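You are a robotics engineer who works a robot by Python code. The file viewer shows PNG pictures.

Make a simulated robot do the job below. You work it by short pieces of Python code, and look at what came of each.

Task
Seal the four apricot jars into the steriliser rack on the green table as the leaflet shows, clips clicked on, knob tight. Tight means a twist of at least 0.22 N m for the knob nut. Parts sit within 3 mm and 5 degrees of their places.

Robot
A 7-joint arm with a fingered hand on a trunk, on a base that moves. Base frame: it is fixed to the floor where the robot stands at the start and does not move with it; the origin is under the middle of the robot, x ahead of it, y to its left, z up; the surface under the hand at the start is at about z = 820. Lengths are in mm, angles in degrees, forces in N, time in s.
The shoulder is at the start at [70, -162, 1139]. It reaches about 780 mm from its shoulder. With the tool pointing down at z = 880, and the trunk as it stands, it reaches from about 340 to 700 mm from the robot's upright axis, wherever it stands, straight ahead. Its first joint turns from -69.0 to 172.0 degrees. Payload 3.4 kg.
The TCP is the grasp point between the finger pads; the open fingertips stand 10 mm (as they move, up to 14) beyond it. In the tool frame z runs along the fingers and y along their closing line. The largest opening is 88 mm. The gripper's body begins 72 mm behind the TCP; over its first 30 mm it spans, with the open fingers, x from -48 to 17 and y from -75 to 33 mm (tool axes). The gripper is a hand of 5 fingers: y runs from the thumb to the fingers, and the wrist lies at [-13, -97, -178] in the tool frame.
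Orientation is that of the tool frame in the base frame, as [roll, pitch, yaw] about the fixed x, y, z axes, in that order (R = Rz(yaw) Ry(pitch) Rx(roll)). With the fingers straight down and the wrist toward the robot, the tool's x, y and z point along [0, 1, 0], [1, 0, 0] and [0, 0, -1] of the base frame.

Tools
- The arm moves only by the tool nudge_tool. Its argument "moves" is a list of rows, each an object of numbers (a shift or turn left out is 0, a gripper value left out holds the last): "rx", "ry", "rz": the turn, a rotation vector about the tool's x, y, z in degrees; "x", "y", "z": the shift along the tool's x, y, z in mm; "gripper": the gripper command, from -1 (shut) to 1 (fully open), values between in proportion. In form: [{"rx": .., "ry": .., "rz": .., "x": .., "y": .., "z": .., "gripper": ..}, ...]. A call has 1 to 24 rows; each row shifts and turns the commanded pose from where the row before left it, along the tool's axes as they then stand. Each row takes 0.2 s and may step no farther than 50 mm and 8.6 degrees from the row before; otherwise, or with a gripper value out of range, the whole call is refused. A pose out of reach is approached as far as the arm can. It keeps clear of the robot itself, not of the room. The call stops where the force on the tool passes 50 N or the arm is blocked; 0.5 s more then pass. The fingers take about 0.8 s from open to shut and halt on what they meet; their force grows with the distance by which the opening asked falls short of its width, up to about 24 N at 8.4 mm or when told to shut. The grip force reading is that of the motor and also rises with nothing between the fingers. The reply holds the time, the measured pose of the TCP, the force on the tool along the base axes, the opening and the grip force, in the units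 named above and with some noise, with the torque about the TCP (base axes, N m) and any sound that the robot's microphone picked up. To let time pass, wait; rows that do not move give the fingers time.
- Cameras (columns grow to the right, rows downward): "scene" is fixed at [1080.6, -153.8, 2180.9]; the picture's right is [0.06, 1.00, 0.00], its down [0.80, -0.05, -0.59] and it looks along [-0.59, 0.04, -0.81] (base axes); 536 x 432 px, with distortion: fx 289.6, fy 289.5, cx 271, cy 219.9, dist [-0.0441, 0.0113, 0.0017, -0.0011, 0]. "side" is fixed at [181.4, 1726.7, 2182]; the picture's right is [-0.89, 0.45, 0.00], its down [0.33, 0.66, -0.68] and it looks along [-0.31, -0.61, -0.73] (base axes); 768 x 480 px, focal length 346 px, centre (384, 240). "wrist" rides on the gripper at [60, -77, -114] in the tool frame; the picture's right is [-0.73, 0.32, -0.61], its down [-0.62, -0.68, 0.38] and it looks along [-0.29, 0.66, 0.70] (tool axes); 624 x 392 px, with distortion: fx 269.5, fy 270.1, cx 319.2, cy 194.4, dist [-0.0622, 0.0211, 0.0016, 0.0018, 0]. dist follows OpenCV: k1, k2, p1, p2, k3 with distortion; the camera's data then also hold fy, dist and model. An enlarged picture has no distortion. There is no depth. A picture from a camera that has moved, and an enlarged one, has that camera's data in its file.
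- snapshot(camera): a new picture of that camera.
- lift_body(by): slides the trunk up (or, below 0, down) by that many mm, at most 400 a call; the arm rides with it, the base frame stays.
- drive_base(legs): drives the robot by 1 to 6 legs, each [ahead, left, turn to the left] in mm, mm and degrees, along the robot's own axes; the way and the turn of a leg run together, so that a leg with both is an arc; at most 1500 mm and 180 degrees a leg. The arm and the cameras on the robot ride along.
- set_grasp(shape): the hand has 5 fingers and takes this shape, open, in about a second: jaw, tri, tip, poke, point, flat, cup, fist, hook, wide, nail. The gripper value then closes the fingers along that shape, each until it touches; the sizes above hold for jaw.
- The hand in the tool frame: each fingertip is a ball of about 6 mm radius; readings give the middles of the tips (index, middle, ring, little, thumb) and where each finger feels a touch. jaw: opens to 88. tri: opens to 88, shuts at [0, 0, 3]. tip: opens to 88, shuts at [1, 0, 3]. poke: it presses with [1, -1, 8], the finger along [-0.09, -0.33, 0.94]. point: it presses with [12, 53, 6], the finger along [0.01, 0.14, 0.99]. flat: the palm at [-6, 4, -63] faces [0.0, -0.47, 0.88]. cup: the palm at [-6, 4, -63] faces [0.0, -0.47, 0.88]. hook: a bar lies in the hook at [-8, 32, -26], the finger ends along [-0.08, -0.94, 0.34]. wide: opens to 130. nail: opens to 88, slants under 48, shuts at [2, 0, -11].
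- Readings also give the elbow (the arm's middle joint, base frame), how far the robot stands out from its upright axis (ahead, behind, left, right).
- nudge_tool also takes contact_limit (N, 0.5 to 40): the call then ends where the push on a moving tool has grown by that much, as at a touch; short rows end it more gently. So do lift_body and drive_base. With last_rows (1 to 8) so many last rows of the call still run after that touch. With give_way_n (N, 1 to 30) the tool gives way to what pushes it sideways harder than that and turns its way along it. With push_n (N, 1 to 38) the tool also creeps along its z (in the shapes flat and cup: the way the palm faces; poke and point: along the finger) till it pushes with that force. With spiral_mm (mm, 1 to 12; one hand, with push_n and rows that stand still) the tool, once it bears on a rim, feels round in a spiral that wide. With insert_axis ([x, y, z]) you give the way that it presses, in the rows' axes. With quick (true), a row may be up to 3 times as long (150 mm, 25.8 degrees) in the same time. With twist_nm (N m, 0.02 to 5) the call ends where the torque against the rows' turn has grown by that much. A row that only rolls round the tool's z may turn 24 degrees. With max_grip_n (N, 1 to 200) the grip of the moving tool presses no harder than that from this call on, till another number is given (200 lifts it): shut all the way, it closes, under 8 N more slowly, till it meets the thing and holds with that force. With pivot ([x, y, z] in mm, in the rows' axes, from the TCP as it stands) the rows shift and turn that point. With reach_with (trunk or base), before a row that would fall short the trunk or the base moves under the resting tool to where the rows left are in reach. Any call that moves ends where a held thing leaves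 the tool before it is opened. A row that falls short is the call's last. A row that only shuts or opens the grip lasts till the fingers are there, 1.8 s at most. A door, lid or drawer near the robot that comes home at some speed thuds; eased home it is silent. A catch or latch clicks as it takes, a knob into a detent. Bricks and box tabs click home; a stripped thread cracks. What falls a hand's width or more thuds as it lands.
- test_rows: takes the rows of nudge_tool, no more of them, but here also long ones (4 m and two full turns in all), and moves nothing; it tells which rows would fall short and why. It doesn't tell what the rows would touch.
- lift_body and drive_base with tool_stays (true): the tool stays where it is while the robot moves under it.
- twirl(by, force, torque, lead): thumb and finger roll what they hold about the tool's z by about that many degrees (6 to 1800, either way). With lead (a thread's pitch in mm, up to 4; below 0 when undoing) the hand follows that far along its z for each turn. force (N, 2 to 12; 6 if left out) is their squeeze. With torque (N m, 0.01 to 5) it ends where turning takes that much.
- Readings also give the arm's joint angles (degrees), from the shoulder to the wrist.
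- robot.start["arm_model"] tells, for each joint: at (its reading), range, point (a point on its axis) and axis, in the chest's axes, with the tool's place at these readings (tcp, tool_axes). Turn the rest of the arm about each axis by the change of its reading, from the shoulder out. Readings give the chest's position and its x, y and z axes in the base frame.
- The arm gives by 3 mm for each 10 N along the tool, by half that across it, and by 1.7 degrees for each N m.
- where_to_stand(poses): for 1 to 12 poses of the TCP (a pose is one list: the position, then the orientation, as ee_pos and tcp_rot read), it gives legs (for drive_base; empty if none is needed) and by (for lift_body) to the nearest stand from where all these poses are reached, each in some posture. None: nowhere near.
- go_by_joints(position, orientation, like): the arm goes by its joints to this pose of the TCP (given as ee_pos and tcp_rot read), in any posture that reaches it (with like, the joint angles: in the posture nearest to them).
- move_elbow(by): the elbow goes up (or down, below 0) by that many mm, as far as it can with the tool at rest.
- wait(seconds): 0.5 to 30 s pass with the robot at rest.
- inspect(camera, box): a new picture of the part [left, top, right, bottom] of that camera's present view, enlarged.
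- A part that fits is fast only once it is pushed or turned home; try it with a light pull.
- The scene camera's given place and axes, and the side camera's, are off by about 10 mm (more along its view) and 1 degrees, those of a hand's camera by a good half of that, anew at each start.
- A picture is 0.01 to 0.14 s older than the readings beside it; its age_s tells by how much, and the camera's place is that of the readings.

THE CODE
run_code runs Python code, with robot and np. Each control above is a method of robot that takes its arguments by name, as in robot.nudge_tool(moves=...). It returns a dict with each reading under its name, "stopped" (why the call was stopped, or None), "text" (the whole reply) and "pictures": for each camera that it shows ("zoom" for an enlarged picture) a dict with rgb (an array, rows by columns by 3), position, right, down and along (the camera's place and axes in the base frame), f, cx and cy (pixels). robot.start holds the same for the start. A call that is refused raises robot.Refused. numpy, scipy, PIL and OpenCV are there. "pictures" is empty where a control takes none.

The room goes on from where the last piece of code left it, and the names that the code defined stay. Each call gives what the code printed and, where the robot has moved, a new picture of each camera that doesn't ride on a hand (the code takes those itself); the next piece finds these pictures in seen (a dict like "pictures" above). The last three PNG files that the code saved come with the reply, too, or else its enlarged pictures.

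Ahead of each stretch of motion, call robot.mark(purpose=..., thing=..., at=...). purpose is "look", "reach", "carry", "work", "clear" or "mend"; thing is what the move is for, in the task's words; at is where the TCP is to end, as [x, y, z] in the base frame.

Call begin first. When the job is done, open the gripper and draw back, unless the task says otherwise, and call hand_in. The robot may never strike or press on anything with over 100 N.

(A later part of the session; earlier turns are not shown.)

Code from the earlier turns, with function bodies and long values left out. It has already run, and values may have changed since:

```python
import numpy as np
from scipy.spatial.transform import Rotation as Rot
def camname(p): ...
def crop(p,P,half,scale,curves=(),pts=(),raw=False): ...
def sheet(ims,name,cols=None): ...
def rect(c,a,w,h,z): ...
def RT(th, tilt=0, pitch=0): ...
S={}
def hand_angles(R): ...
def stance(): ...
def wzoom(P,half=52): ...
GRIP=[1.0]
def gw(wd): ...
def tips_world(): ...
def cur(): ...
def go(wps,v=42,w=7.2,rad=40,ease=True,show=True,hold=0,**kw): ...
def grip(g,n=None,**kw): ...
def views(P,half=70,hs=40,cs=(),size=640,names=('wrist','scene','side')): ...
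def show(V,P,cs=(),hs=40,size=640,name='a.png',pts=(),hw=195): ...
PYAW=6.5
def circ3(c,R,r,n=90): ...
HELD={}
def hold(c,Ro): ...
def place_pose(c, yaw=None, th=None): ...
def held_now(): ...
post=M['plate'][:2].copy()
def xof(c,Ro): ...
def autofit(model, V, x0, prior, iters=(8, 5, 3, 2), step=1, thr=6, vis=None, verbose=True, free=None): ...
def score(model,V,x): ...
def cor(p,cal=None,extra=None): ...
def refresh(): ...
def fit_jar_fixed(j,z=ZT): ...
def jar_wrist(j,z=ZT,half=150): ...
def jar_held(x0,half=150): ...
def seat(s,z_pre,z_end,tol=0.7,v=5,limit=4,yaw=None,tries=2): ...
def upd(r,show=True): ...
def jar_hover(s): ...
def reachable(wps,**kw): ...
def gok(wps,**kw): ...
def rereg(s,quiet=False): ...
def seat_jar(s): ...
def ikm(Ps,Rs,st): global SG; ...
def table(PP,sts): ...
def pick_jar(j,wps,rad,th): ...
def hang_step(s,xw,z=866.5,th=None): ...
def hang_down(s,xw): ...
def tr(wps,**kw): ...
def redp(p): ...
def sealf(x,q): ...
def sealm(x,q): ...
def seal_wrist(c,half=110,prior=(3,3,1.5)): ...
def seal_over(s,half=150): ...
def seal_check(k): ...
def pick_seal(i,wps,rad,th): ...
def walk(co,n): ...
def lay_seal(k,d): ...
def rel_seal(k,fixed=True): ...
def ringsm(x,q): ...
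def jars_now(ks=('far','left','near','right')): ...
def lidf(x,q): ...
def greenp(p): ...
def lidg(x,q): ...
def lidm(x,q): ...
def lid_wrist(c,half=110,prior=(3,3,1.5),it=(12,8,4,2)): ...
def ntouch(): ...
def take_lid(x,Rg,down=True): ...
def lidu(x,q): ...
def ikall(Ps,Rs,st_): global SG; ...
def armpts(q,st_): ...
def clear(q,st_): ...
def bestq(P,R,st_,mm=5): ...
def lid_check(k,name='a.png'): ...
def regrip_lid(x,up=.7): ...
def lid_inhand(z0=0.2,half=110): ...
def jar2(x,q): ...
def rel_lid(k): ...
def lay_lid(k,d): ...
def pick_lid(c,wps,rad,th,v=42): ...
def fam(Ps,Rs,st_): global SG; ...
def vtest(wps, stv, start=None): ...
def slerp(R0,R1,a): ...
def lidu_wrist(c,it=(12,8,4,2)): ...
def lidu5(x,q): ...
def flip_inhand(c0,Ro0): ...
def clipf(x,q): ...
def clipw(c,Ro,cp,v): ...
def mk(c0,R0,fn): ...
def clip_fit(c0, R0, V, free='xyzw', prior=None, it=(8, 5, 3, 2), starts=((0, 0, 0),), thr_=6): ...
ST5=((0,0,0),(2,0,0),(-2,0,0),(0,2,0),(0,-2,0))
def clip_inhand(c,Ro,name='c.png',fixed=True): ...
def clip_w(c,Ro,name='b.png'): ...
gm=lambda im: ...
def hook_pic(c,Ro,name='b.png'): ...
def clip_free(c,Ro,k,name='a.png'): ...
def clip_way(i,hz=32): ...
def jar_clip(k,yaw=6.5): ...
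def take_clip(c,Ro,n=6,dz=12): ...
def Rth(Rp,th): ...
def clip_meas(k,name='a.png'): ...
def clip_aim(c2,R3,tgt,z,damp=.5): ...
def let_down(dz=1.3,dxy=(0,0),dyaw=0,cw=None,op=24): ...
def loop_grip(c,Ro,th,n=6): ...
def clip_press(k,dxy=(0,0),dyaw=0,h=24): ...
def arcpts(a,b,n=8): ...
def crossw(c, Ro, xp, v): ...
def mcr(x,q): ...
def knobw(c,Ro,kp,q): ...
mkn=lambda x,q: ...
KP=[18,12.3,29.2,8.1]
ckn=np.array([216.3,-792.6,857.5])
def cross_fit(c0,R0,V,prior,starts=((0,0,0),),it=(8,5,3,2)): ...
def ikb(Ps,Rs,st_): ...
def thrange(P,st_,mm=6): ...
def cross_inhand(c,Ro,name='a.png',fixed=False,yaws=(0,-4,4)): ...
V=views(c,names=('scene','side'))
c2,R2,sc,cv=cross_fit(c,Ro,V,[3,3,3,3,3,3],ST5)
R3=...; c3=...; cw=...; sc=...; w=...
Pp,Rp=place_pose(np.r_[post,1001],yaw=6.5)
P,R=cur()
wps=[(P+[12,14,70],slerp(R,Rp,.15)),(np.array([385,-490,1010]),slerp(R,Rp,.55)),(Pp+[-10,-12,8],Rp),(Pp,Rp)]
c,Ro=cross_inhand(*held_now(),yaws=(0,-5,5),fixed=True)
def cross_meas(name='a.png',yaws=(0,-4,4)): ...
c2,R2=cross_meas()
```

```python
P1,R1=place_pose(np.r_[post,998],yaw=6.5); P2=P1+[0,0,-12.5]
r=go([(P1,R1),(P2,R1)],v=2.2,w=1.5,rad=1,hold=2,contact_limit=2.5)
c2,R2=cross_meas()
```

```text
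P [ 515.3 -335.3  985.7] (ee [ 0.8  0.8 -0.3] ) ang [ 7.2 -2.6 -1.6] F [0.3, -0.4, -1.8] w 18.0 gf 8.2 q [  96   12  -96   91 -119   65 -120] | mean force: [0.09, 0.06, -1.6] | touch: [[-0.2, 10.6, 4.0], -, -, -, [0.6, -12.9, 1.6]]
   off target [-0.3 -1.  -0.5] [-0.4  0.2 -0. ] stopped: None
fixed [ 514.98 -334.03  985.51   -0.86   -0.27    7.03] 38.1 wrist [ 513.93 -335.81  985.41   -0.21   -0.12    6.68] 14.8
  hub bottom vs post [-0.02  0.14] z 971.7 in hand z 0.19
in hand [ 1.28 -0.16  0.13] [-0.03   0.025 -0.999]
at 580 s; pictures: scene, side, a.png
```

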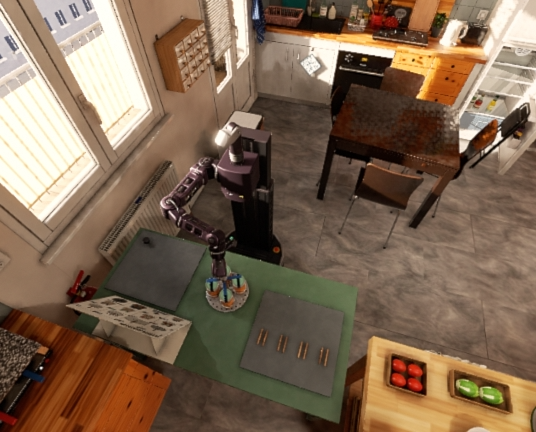

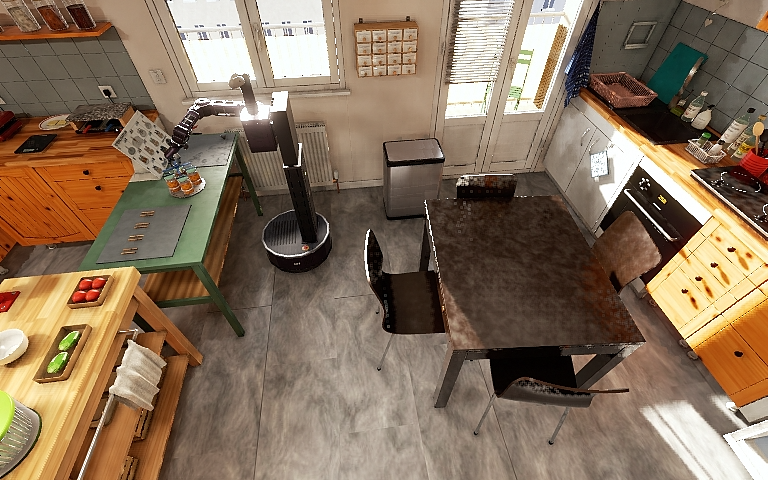

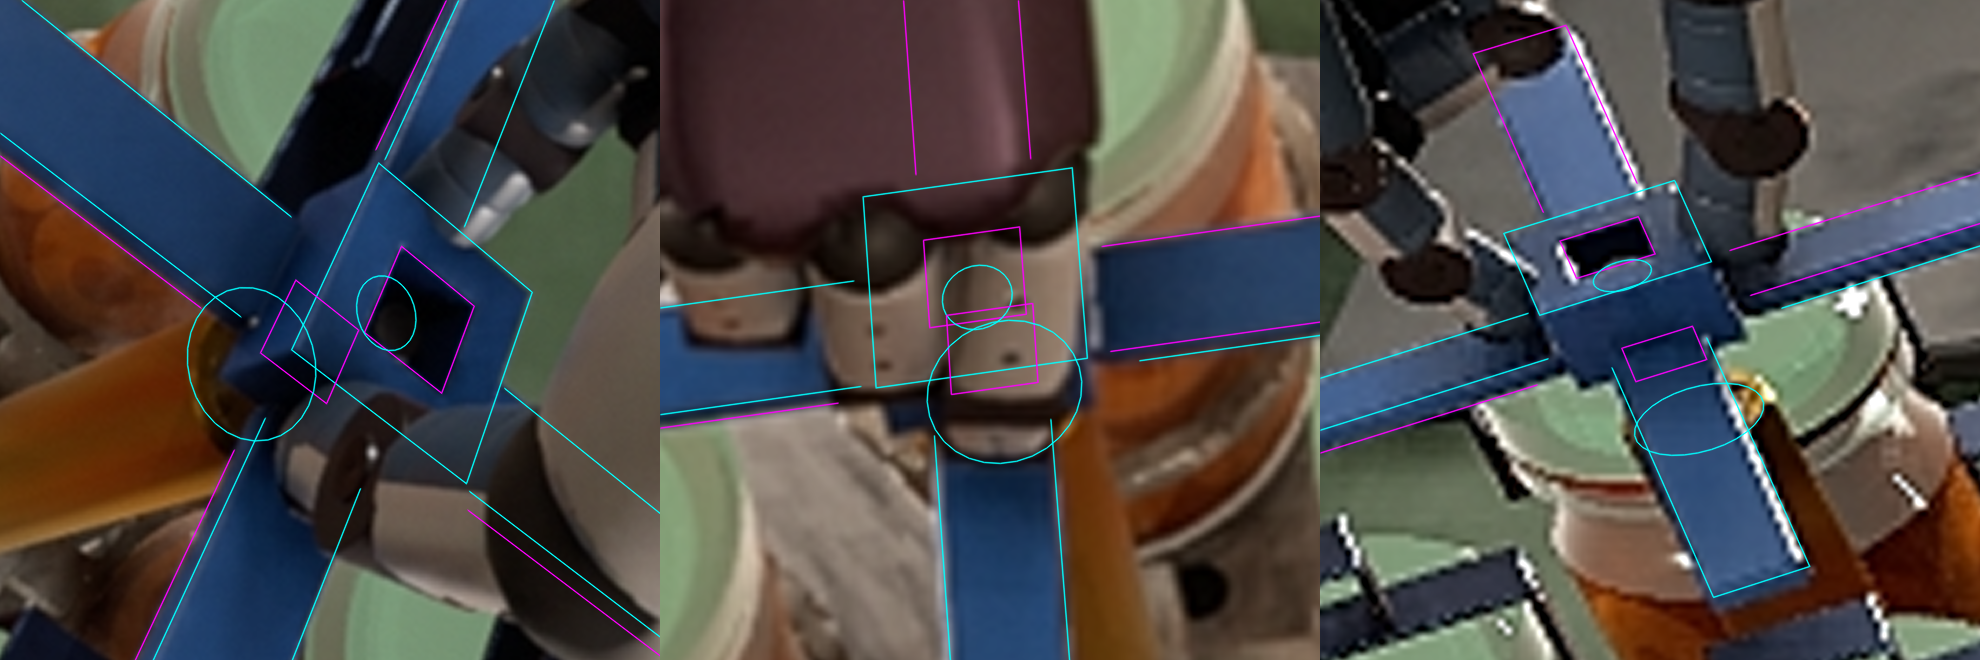

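```python
P,R=cur(); r=go([(P+[0,0,-20.5],R)],v=2.0,hold=2,contact_limit=3.5)
c2,R2=cross_meas()
```

```text
P [ 514.5 -334.2  970.4] (ee [1.4 0.2 0.8] ) ang [ 7.2 -2.4 -1.6] F [1.1, -0.9, 0.0] w 18.2 gf 8.2 q [  94   12  -97   91 -121   64 -118] | touch: [[0.8, 10.9, 4.1], -, -, -, [-0.6, -13.2, 1.9]] | stopped in row 12: the force on the tool changed by as much as was asked; the commanded pose now lies on the row's line, as far along as the tool got
   off target [-0.8  1.1  5.2] [ 0.1  0.  -0. ] stopped: stopped in row 12: the force on the tool changed by as much as was asked; the commanded pose now lies on the row's line, as far along as the tool got
fixed [ 514.48 -333.52  969.66   -2.08   -0.59    7.27] 39.1 wrist [ 513.57 -334.62  970.41   -0.32    0.09    6.54] 14.9
  hub bottom vs post [-0.44  0.36] z 955.9 in hand z 0.75
in hand [0.71 0.07 0.73] [-0.005  0.023 -1.   ]
at 583 s; pictures: scene, side, a.png
```

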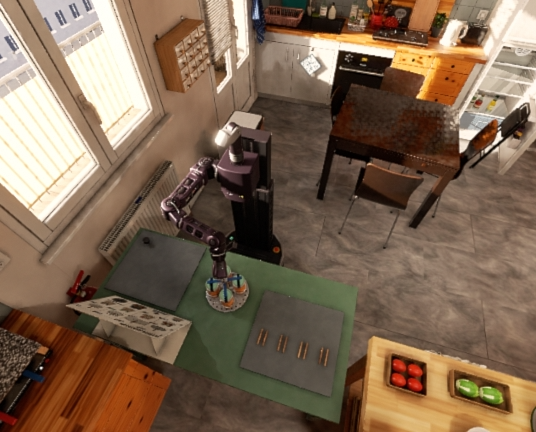

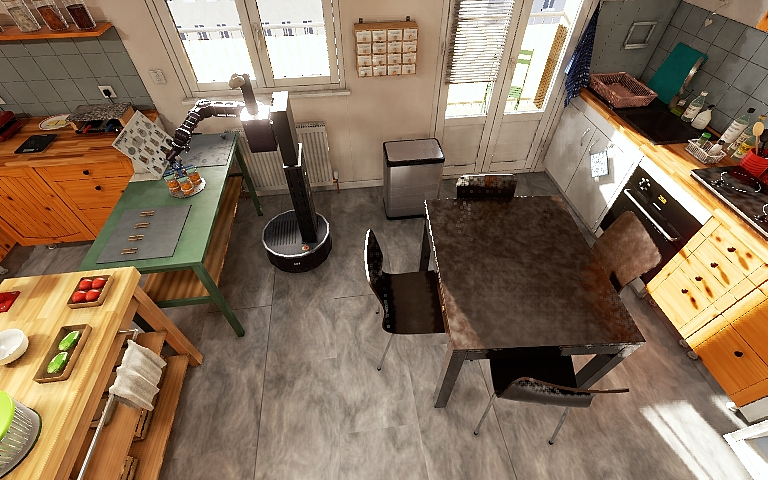

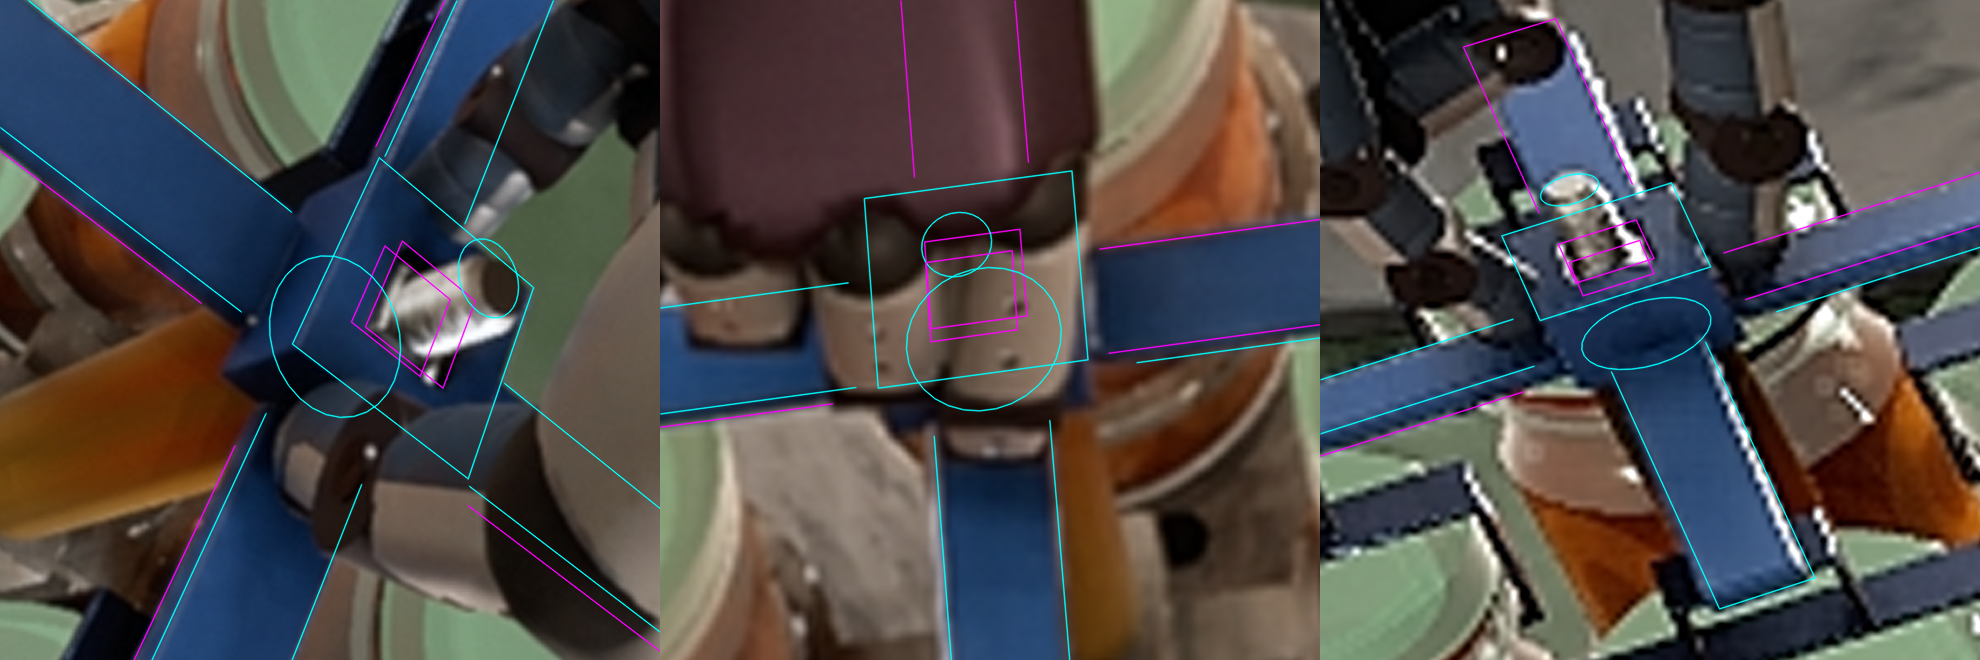

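```python
robot.mark(purpose='clear',thing='cross',at=[515,-334,1003])
P,R=cur(); rows=[{'z':-.7,'gripper':gw(26)},{'z':-1.0,'gripper':gw(38)}]
r=upd(robot.nudge_tool(moves=rows)); GRIP[0]=gw(38)
robot.mark(purpose='reach',thing='knob nut',at=[216,-793,855])
P,R=cur(); Hk=ckn+[0,0,32]; Rk=RT(-45)
print(ikb([Hk,ckn],[Rk,Rk],stance()))
wps=[(P+[0,0,36],R),(np.array([420,-500,1005]),RT(-12),gw(50)),(Hk+[25,30,45],RT(-40),gw(56)),(Hk,Rk)]
r=gok(wps,rad=[14,60,30],hold=1)
def knob_fit(c0,R0,V,prior,starts=ST5,it=(10,6,4,2,2),kp=None):
    c0=np.array(c0,float); fn=lambda x:(x[:3],Rot.from_rotvec([x[3],x[4],0] if len(x)>3 else [0,0,0],degrees=True).as_matrix()@R0)
    m=lambda x,q:knobw(*fn(x),kp or KP,q); cc=[]
    for o in starts:
        x=autofit(m,V,np.r_[c0+o,np.zeros(len(prior)-3)],prior,iters=it,thr=3,verbose=False); cc.append((score(m,V,x),x))
    sc,x=max(cc,key=lambda a:a[0]); return (*fn(x),sc,lambda z:list(m(x,cor(z)).values()))
w=wzoom(ckn,100); ck,Rk0,sc,cv=knob_fit(ckn,np.eye(3),[w],[4,4,1.5]); print(ck.round(2),sc)
V=views(np.r_[post,960],names=('scene','side')); c2,R2,sc,cc_=cross_fit(np.r_[post,969.5],Rot.from_euler('z',6.5,degrees=True).as_matrix(),V,[3,3,3,4,3,3],ST5); print('cross',xof(c2,R2).round(2),sc)
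sheet([gm(i) for i in show([w],ck-[0,0,8],cv,size=660,hw=130,name=None)+show(V,c2-[0,0,10],cc_,hs=90,size=660,name=None)],'a.png',3)
```

```text
P [ 515.5 -334.   970.9] (ee [1.7 0.6 0.1] ) ang [ 7.1 -2.4 -1.6] F [-0.3, 0.4, 0.1] w 36.6 gf 0.0 q [  94   12  -97   91 -121   64 -119] | 
(array([[136.74322714,  34.54238089, 149.00184227, 114.15651411, 153.19346649,  25.14700463,   9.55734235],
       [130.53128439,  37.35301356, 152.65183749, 111.83090803, 156.11754569,  28.25105699,   6.28463742]]), array([-99., -99.]))
  reach: 19 rows, min margin 18.0 | every row is in reach
P [ 216.8 -791.9  886.2] (ee [0.7 0.5 0.1] ) ang [-45.    0.4   0.2] F [0.9, -0.9, -0.6] w 54.4 gf 0.1 q [  90   93 -109  115 -133   53 -114] | 
   off target [ 0.5  0.7 -3.3] [ 0.5 -0.2 -0. ] stopped: None
Traceback (most recent call last):
  File "code280", line 16, in <module>
    w=wzoom(ckn,100); ck,Rk0,sc,cv=knob_fit(ckn,np.eye(3),[w],[4,4,1.5]); print(ck.round(2),sc)
                                   ~~~~~~~~^^^^^^^^^^^^^^^^^^^^^^^^^^^^^
  File "code280", line 14, in knob_fit
    x=autofit(m,V,np.r_[c0+o,np.zeros(len(prior)-3)],prior,iters=it,thr=3,verbose=False); cc.append((score(m,V,x),x))
  File "code50", line 27, in autofit
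    sol=least_squares(res,x,loss='cauchy',f_scale=max(1,rng/3),max_nfev=15); x=sol.x
  File "code50", line 26, in res
    return np.concatenate([(((proj(q,samples(x,q)[0])-u_)*n).sum(1)/sg)[ok] for q,(u_,n,ok,sg) in zip(qs,tg)]+[3*(x-x0)/prior])
                              ~~~~~~~~~~~~~~~~~~~~~~~^~~
ValueError: operands could not be broadcast together with shapes (118,2) (89,2)
at 589 s; pictures: scene, side, 2004_zoom.png
```

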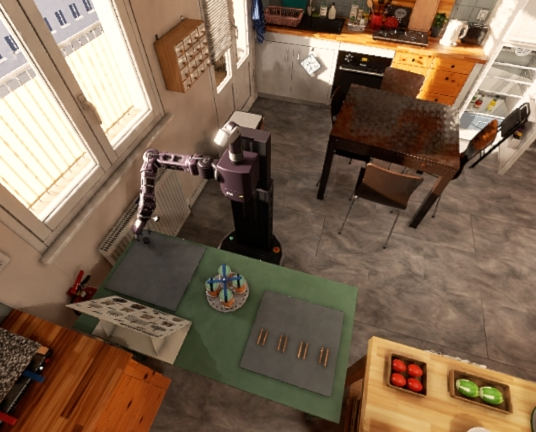

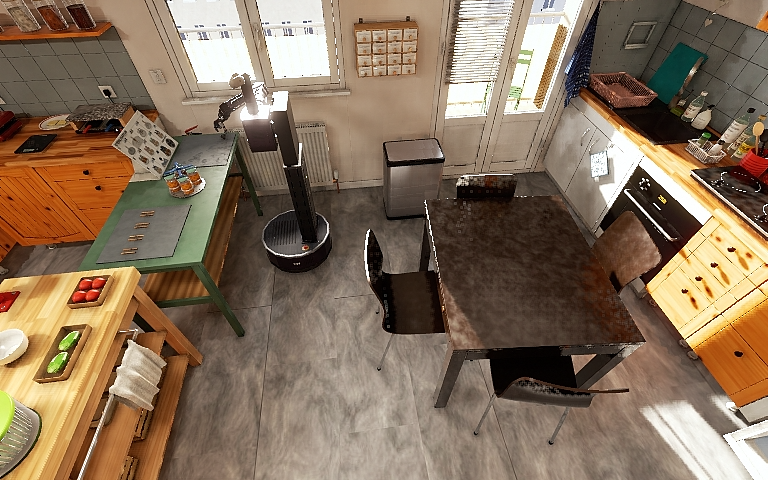

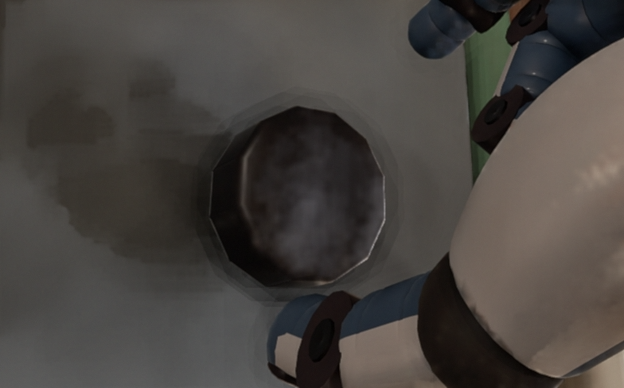

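```python
def knobp(c,Ro,kp,v,stem):
    r,th,H,rs=kp; f=lambda pts:np.array(c)+np.array(pts,float)@Ro.T; d={}
    for i in range(12):
        a,b=np.radians([30*i-15,30*i+15]); n=np.array([np.cos((a+b)/2),np.sin((a+b)/2)]); facing=(v[:2]@n)>r*.966
        e=lambda z:f([[r*np.cos(a),r*np.sin(a),z],[r*np.cos(b),r*np.sin(b),z]]); d['e%d'%i]=e(-th if facing else 0)
    if stem:
        a0=np.arctan2(v[1],v[0]); t=a0+np.radians(np.linspace(-stem,stem,30)); d['s']=f(np.c_[rs*np.cos(t),rs*np.sin(t),-H+0*t])
    return d
def knob_fit(c0,R0,V,prior,starts=ST5,it=(10,6,4,2,2),free_kp=False):
    # x: centre, turn about own z, tilt about base x, y
    c0=np.array(c0,float)
    def fn(x):
        t=[x[4],x[5],0] if len(x)>4 and not free_kp else [0,0,0]
        return x[:3],Rot.from_rotvec(t,degrees=True).as_matrix()@R0@Rot.from_euler('z',x[3],degrees=True).as_matrix(),(np.array(KP)+np.r_[x[4:6],0,0] if free_kp else KP)
    def m(x,q):
        v=R0.T@(q['position']-c0); k_=np.hypot(v[0],v[1])/v[2]*(KP[2]-KP[1])-(KP[0]-KP[3]); return knobp(*fn(x),v,70 if k_>6 else 35 if k_>1.5 else 0)
    cc=[]
    for o in starts:
        x=autofit(m,V,np.r_[c0+o,np.zeros(len(prior)-3)],prior,iters=it,thr=2.5,verbose=False); cc.append((score(m,V,x),x))
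    sc,x=max(cc,key=lambda a:a[0]); c,Ro,kp=fn(x)
    if free_kp: print('kp',np.round(kp,2))
    return c,Ro,sc,lambda z:list(m(x,cor(z)).values())
w=wzoom(ckn,100); KP=[19,12.3,29.2,8.1]
o=[knob_fit(ckn,Rot.from_euler('z',a,degrees=True).as_matrix(),[w],[4,4,.3,6,2,2],starts=((0,0,0),),free_kp=True) for a in (0,8,15,22)]
print([(xof(a[0],a[1]).round(1).tolist(),round(float(a[2]),1)) for a in o]); ck,Rk0,sc,cv=max(o,key=lambda a:a[2])
V=views(np.r_[post,960],names=('scene','side')); c2,R2,sc,cc_=cross_fit(np.r_[post,969.5],Rot.from_euler('z',6.5,degrees=True).as_matrix(),V,[3,3,3,4,3,3],ST5); print('cross',xof(c2,R2).round(2),sc)
sheet([gm(i) for i in show([w],ck-[0,0,8],cv,size=660,hw=130,name=None)+show(V,c2-[0,0,10],cc_,hs=100,size=660,name=None)],'a.png',3)
sheet([gm(crop(V[1],c2-[0,0,10],75,6))],'b.png',1)
```

```text
kp [18.85 11.36 29.2   8.1 ]
kp [18.85 11.37 29.2   8.1 ]
kp [18.85 11.37 29.2   8.1 ]
kp [18.92 10.92 29.2   8.1 ]
[([216.0, -792.4, 857.5, 0.0, 0.0, 11.9], 16.1), ([216.0, -792.4, 857.5, 0.0, 0.0, 11.8], 16.1), ([216.0, -792.4, 857.5, 0.0, 0.0, 11.9], 16.1), ([216.1, -792.3, 857.5, 0.0, 0.0, 12.0], 14.7)]
cross [ 514.28 -333.83  969.76    0.08    0.18    6.4 ] 46.307358
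at 589 s; pictures: a.png, b.png
```

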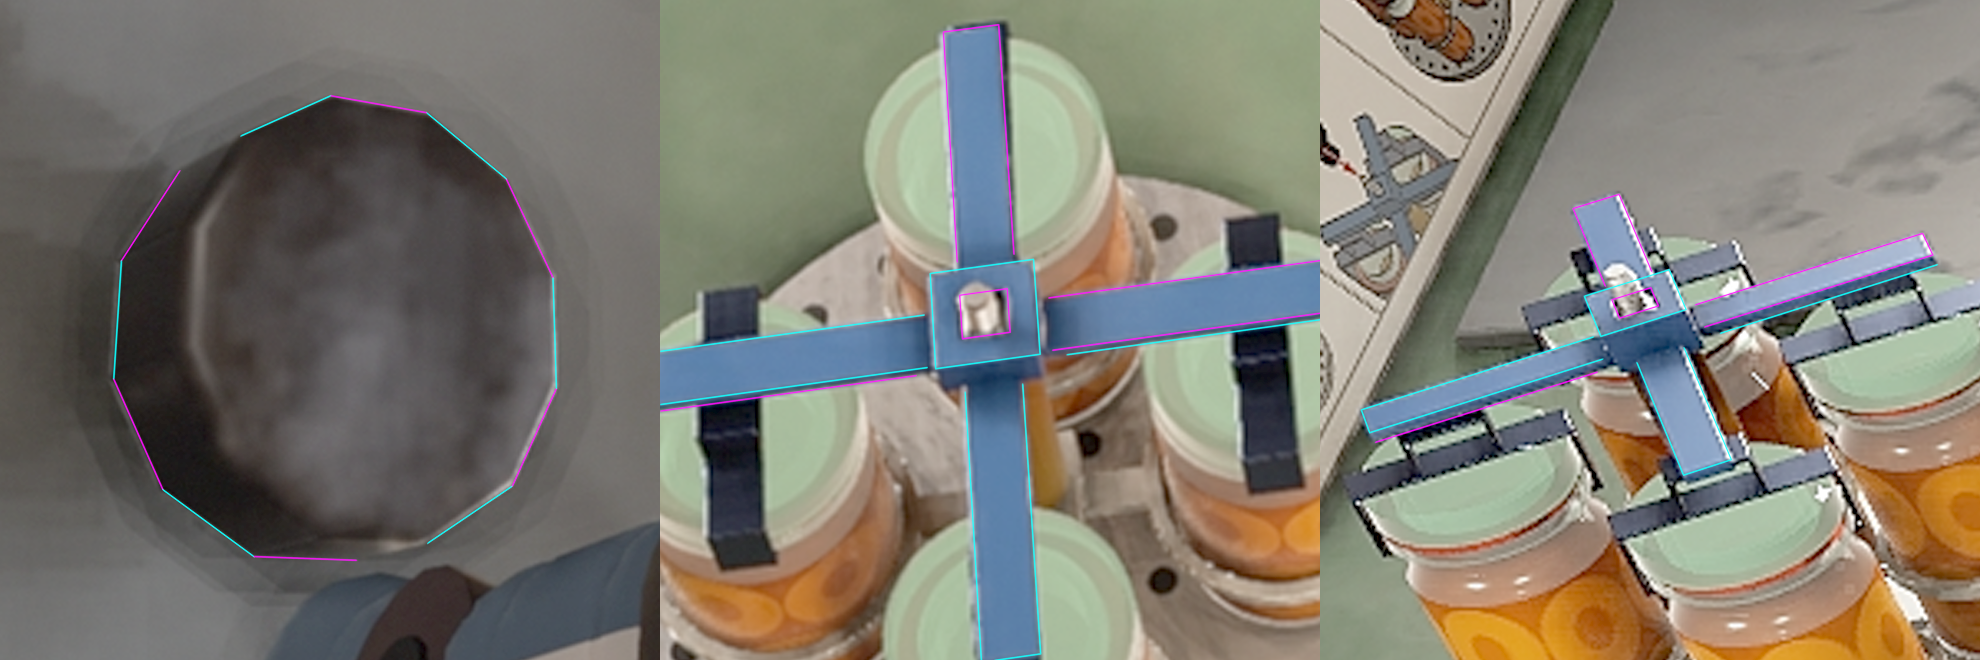

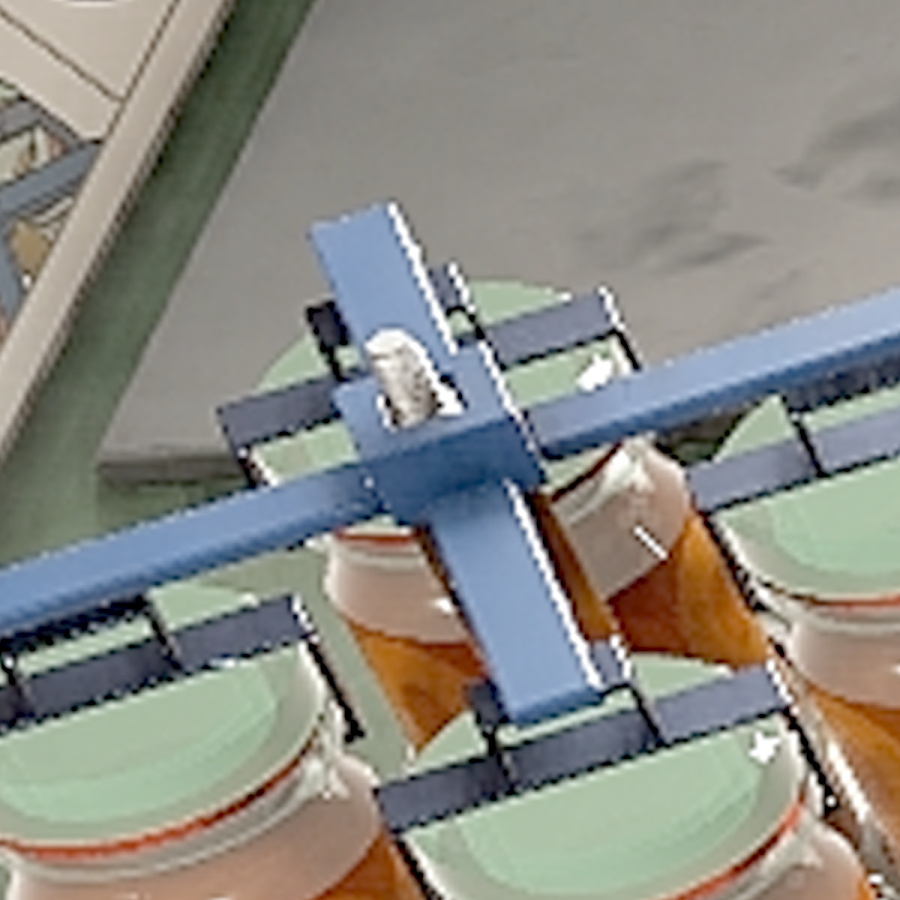

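```python
KP=[18.9,11.5,29.2,8.1]; Rg=RT(-48.1); G_=np.r_[ck[:2],854.0]+Rg@[0,.8,0]
r=go([(G_+[0,0,12],Rg,gw(50)),(G_,Rg)],v=6,rad=3,hold=1,contact_limit=2)
w=wzoom(ck,110); ck,Rk0,sc,cv=knob_fit(ck,Rk0,[w],[3,3,1,3]); print(xof(ck,Rk0).round(2),sc,'tips',((tips_world()[[0,4]]-ck)@Rg*[1,1,-1]).round(1).tolist())
sheet([gm(i) for i in show([w],ck-[0,0,8],cv,size=760,hw=160,name=None)],'a.png',1)
```

```text
P [ 216.8 -792.2  854.5] (ee [0.4 0.  0.4] ) ang [-47.9  -0.1  -0.3] F [0.4, -0.5, 0.0] w 48.5 gf 0.1 q [  86   90 -112  114 -141   51 -104] | 
   off target [0.2 0.8 0.5] [-0.3 -0.1  0.2] stopped: None
[ 217.41 -792.44  857.1     0.      0.     12.5 ] 12.158694 tips [[-0.4, 29.3, -5.5], [-1.0, -32.4, -4.8]]
at 591 s; pictures: scene, side, a.png
```

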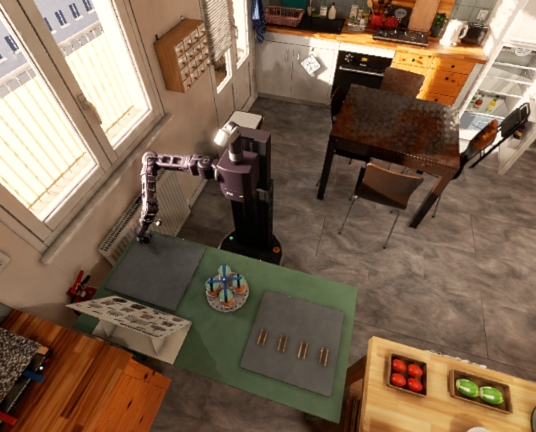

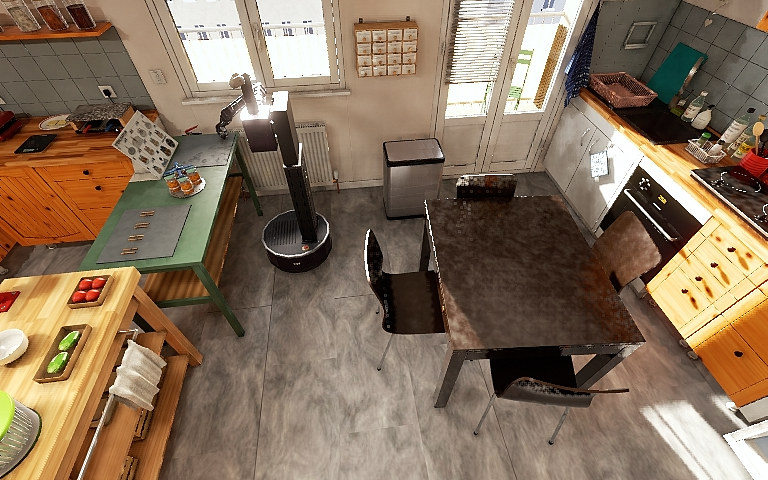

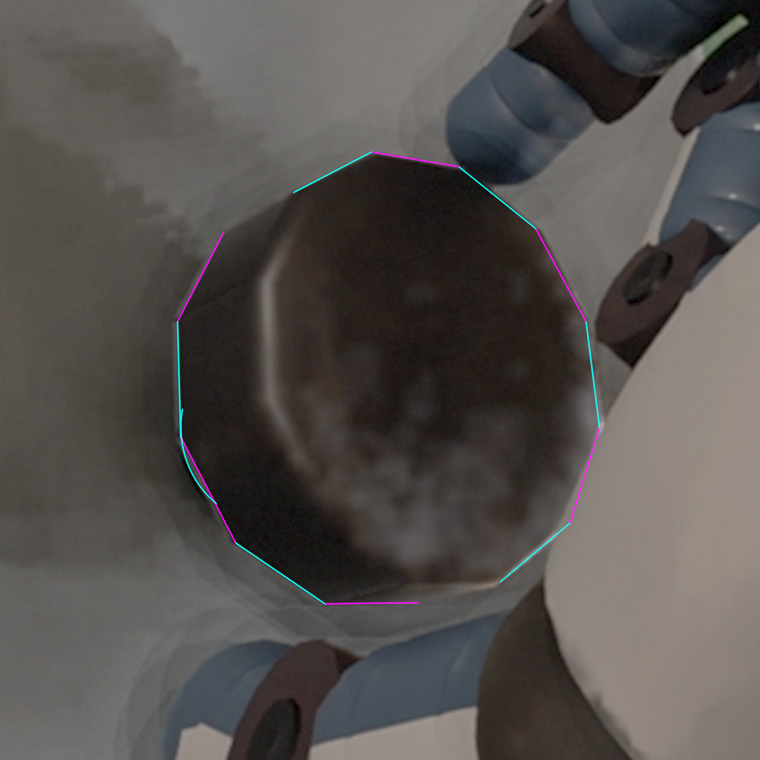

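```python
P,R=cur(); r=go([(P+R@[.5,1.9,.4],R,gw(43))],v=1.5,hold=1)
w=wzoom(ck,110); ck,Rk0,sc,cv=knob_fit(ck,Rk0,[w],[3,3,1,3]); print('tips',((tips_world()[[0,4]]-ck)@Rg*[1,1,-1]).round(1).tolist())
grip(-1,6)
def knob_inhand(c,Ro,name='a.png',fixed=True):
    w=wzoom(c,110); V=[w]+(views(c,names=('scene','side')) if fixed else [])
    o=[knob_fit(c,Ro@Rot.from_euler('z',a,degrees=True).as_matrix(),[w],[3,3,2,5,5,5],starts=((0,0,0),(0,0,1))) for a in (0,-8,8)]; c,Ro,sc,cv=max(o,key=lambda a:a[2])
    hold(c,Ro); print('knob',xof(c,Ro).round(2),round(sc,1),'tips',((tips_world()[[0,4]]-c)@cur()[1]*[1,1,-1]).round(1).tolist())
    sheet([gm(i) for i in show(V,c-[0,0,12],cv,hs=40,size=660,hw=170,name=None)],name,len(V)); return c,Ro
ck,Rk0=knob_inhand(ck,Rk0)
```

```text
P [ 217.5 -793.2  853.9] (ee [ 1.5 -0.5  0.2] ) ang [-48.   -0.1  -0.3] F [-1.0, -0.3, 0.3] w 42.8 gf 0.0 q [  86   90 -112  113 -140   50 -104] | 
   off target [-1.   0.1 -0.2] [ 0.  -0.  -0.1] stopped: None
tips [[0.3, 28.3, -7.0], [0.2, -26.2, -5.2]]
P [ 217.5 -793.2  853.9] (ee [ 1.5 -0.5  0.3] ) ang [-48.   -0.1  -0.3] F [0.7, 0.0, -0.7] w 33.2 gf 5.9 q [  86   90 -112  113 -140   50 -104] | mean force: [0.06, 0.07, -0.08] | touch: [[0.2, 18.0, 4.1], -, -, -, [0.9, -17.9, 3.2]]
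   tips [[0.1, 21.7, 3.8], [-7.1, -3.2, -44.0], [-0.4, -23.3, 1.8]]
in hand [-0.45  0.05 -2.55] [-0.015 -0.006 -1.   ]
knob [ 217.19 -793.56  856.48    0.03   -1.06   10.44] 8.9 tips [[0.6, 21.7, -6.3], [0.1, -23.3, -4.3]]
at 594 s; pictures: scene, side, a.png
```

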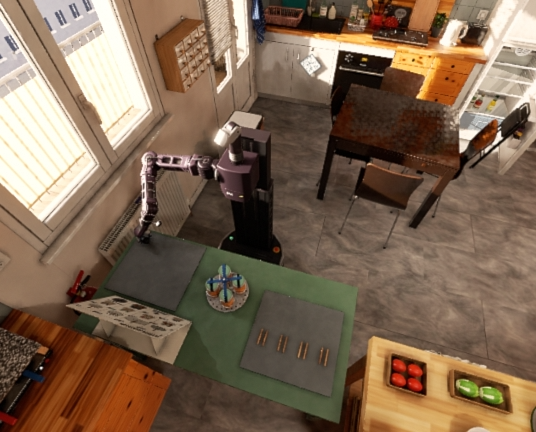

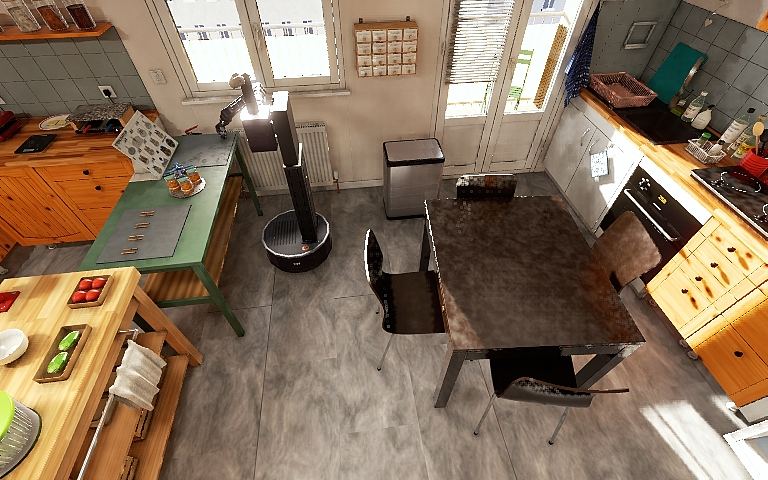

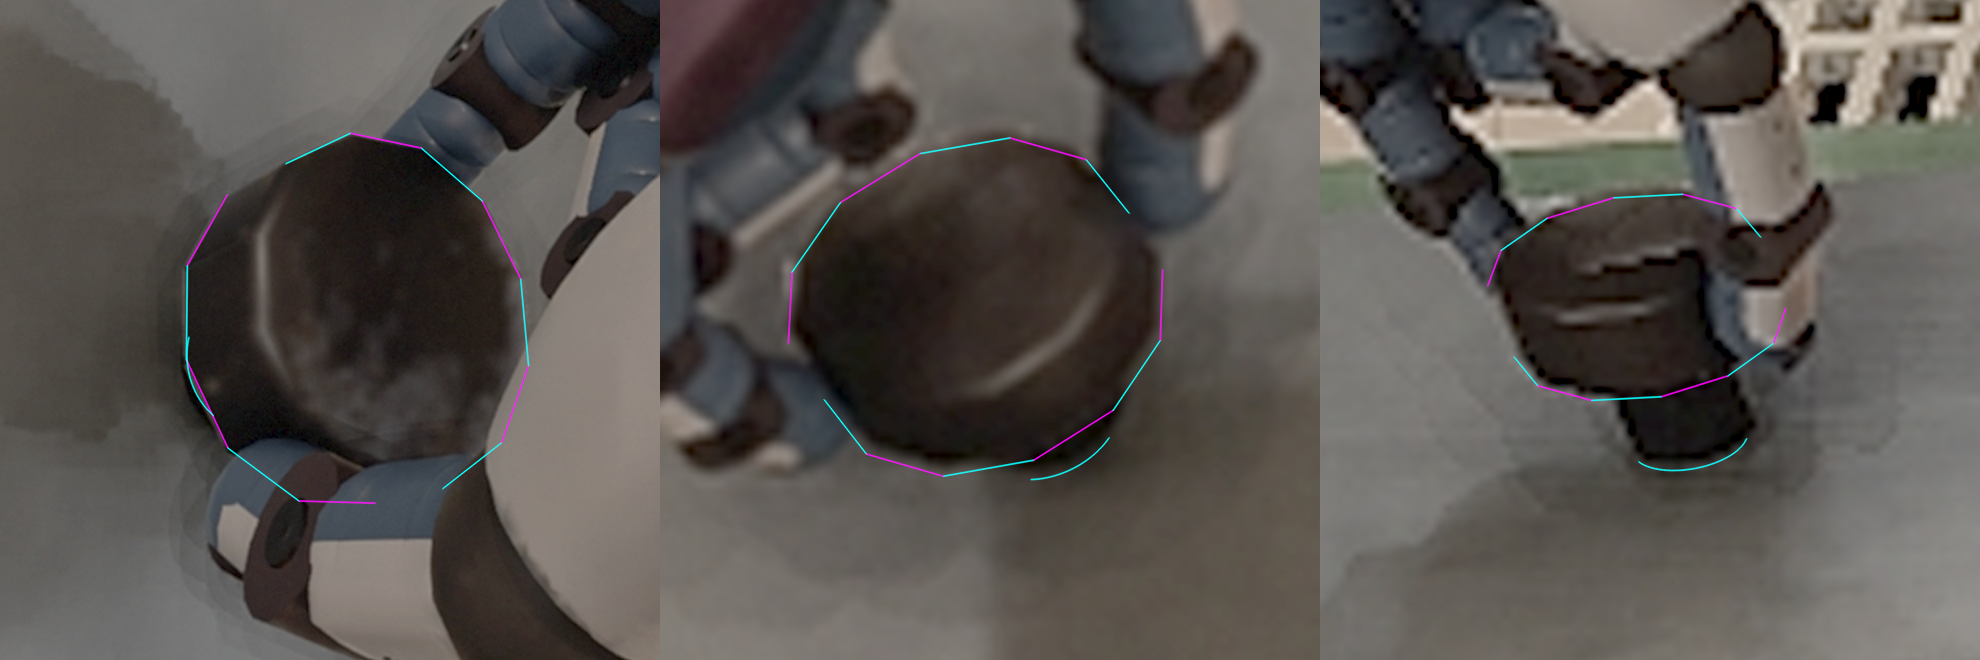

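```python
Pp,Rp=place_pose(np.r_[post,1017],th=15); Rp=RT(15); Pp=np.r_[post,1017]-Rp@HELD['c']; print(Pp)
robot.mark(purpose='carry',thing='knob nut',at=[515,-334,1004])
P,R=cur(); wps=[(P+[0,0,35],R),(np.array([330,-620,990]),RT(-22)),(Pp+[-20,-30,10],RT(12)),(Pp,Rp)]
r=gok(wps,v=33,rad=[22,60,20],hold=2)
def knob_meas(name='a.png',hs=45):
    c,Ro=held_now(); w=wzoom(c-[0,0,15],130); V=views(c-[0,0,15],names=('scene','side'))
    o=[knob_fit(c,Ro@Rot.from_euler('z',a,degrees=True).as_matrix(),[w]+V,[3,3,3,6,6,6],starts=((0,0,0),(0,0,1.5))) for a in (0,-10,10)]; c,Ro,sc,cv=max(o,key=lambda a:a[2])
    c2,R2,s2,cf=knob_fit(c,Ro,V,[3,3,3,3,4,4],starts=((0,0,0),))
    bot=c2-KP[2]*R2[:,2]; print('all',xof(c,Ro).round(2),round(sc,1),'fixed',xof(c2,R2).round(2),round(s2,1)); print('  stem bottom vs post',(bot[:2]-post).round(2),'z',bot[2].round(1),'| all:',((c-KP[2]*Ro[:,2])[:2]-post).round(2))
    pc=[circ3(np.r_[post,980.3],np.eye(3),4,30)]
    sheet([gm(i) for i in show([w]+V,c2-[0,0,22],lambda z:(cv if camname(z)=='wrist' else cf)(z)+pc,hs=hs,size=660,hw=160,name=None)],name,3); return c,Ro,c2,R2
ck,Rk0,c2,R2=knob_meas()
```

```text
[ 514.90559084 -333.95134361 1014.4539072 ]
  reach: 22 rows, min margin -3.0 | every row is in reach
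P [ 516.1 -335.4 1014. ] (ee [ 1.7  1.  -0.1] ) ang [15.1  0.1  0.4] F [0.6, -0.3, -0.5] w 31.4 gf 6.6 q [  98   14  -93   87 -108   62 -134] | mean force: [0.12, 0.16, -0.33] | touch: [[0.3, 18.0, 3.8], -, -, -, [0.6, -18.7, 3.3]]
   off target [ 1.2 -1.5 -0.5] [0.  0.4 0.1] stopped: None
all [ 515.81 -334.53 1016.56   -1.8     3.11   74.71] 50.7 fixed [ 515.61 -334.5  1016.35   -2.65    1.89   74.15] 36.6
  stem bottom vs post [-0.42 -1.47] z 987.2 | all: [-0.84 -1.07]
at 599 s; pictures: scene, side, a.png
```

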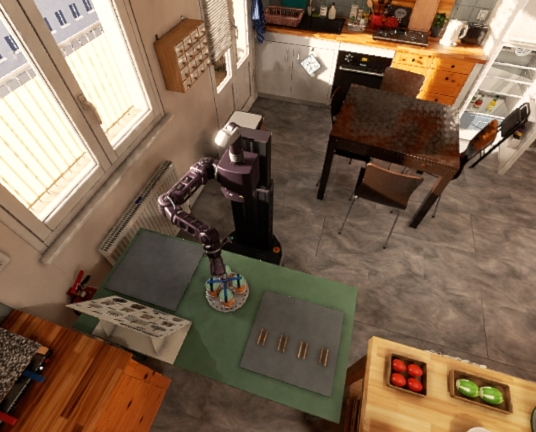

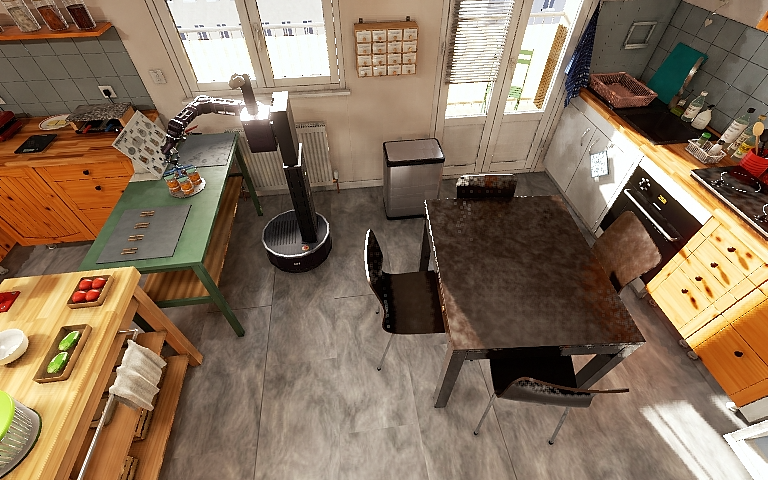

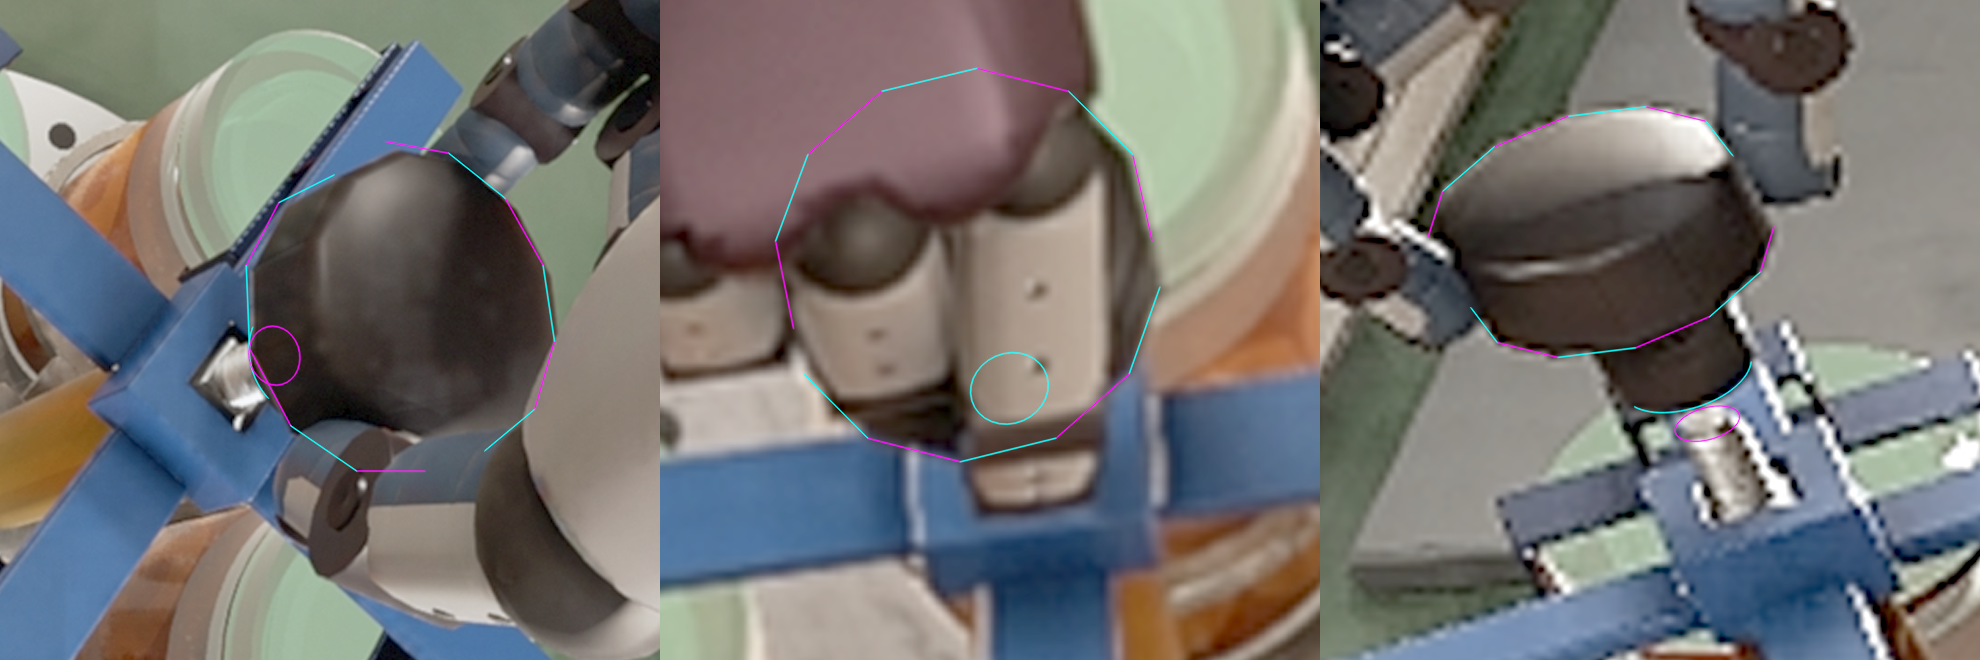

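```python
import inspect as _i
print(cur())
print(ck, Rk0, c2, R2)
print(HELD)
```

```text
(array([ 516.07368496, -335.44330337, 1013.96179221]), array([[-0.26027843,  0.96550475, -0.00746446],
       [ 0.9655306 ,  0.26028912,  0.00048191],
       [ 0.0024082 , -0.00708173, -0.99997202]]))
[ 515.81262621 -334.53385656 1016.55912465] [[ 0.26250293 -0.96340054  0.05432868]
 [ 0.96389955  0.26440917  0.03139196]
 [-0.04460803  0.04412691  0.99802953]] [ 515.61345183 -334.49904223 1016.35352213] [[ 0.27231846 -0.9616419   0.03297756]
 [ 0.96071841  0.27364318  0.04625534]
 [-0.05350516  0.01908596  0.99838516]]
{'c': array([-0.45326227,  0.04536205, -2.5460928 ]), 'R': array([[ 0.85184072,  0.52358561, -0.01501692],
       [ 0.52355088, -0.85196983, -0.00647147],
       [-0.01618234, -0.00234946, -0.9998663 ]])}
at 599 s; pictures: none, as the robot has not moved
```

```python
hold(c2,R2)
ck,Rk0,c2,R2=knob_meas()
r=robot.snapshot(camera='wrist')
from PIL import Image
im=Image.fromarray(r['pictures']['wrist']['rgb']).resize((1248,784)); im.save('b.png')
print(r['text'])
```

```text
in hand [ 1.04 -0.22 -2.39] [ 0.038  0.037 -0.999]
all [ 515.63 -334.6  1016.42   -1.99    2.67   76.91] 50.7 fixed [ 515.6  -334.52 1016.41   -2.36    1.62   75.84] 36.8
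  stem bottom vs post [-0.3  -1.35] z 987.3 | all: [-0.8  -1.24]
taken
at 599 s; pictures: a.png, b.png
```

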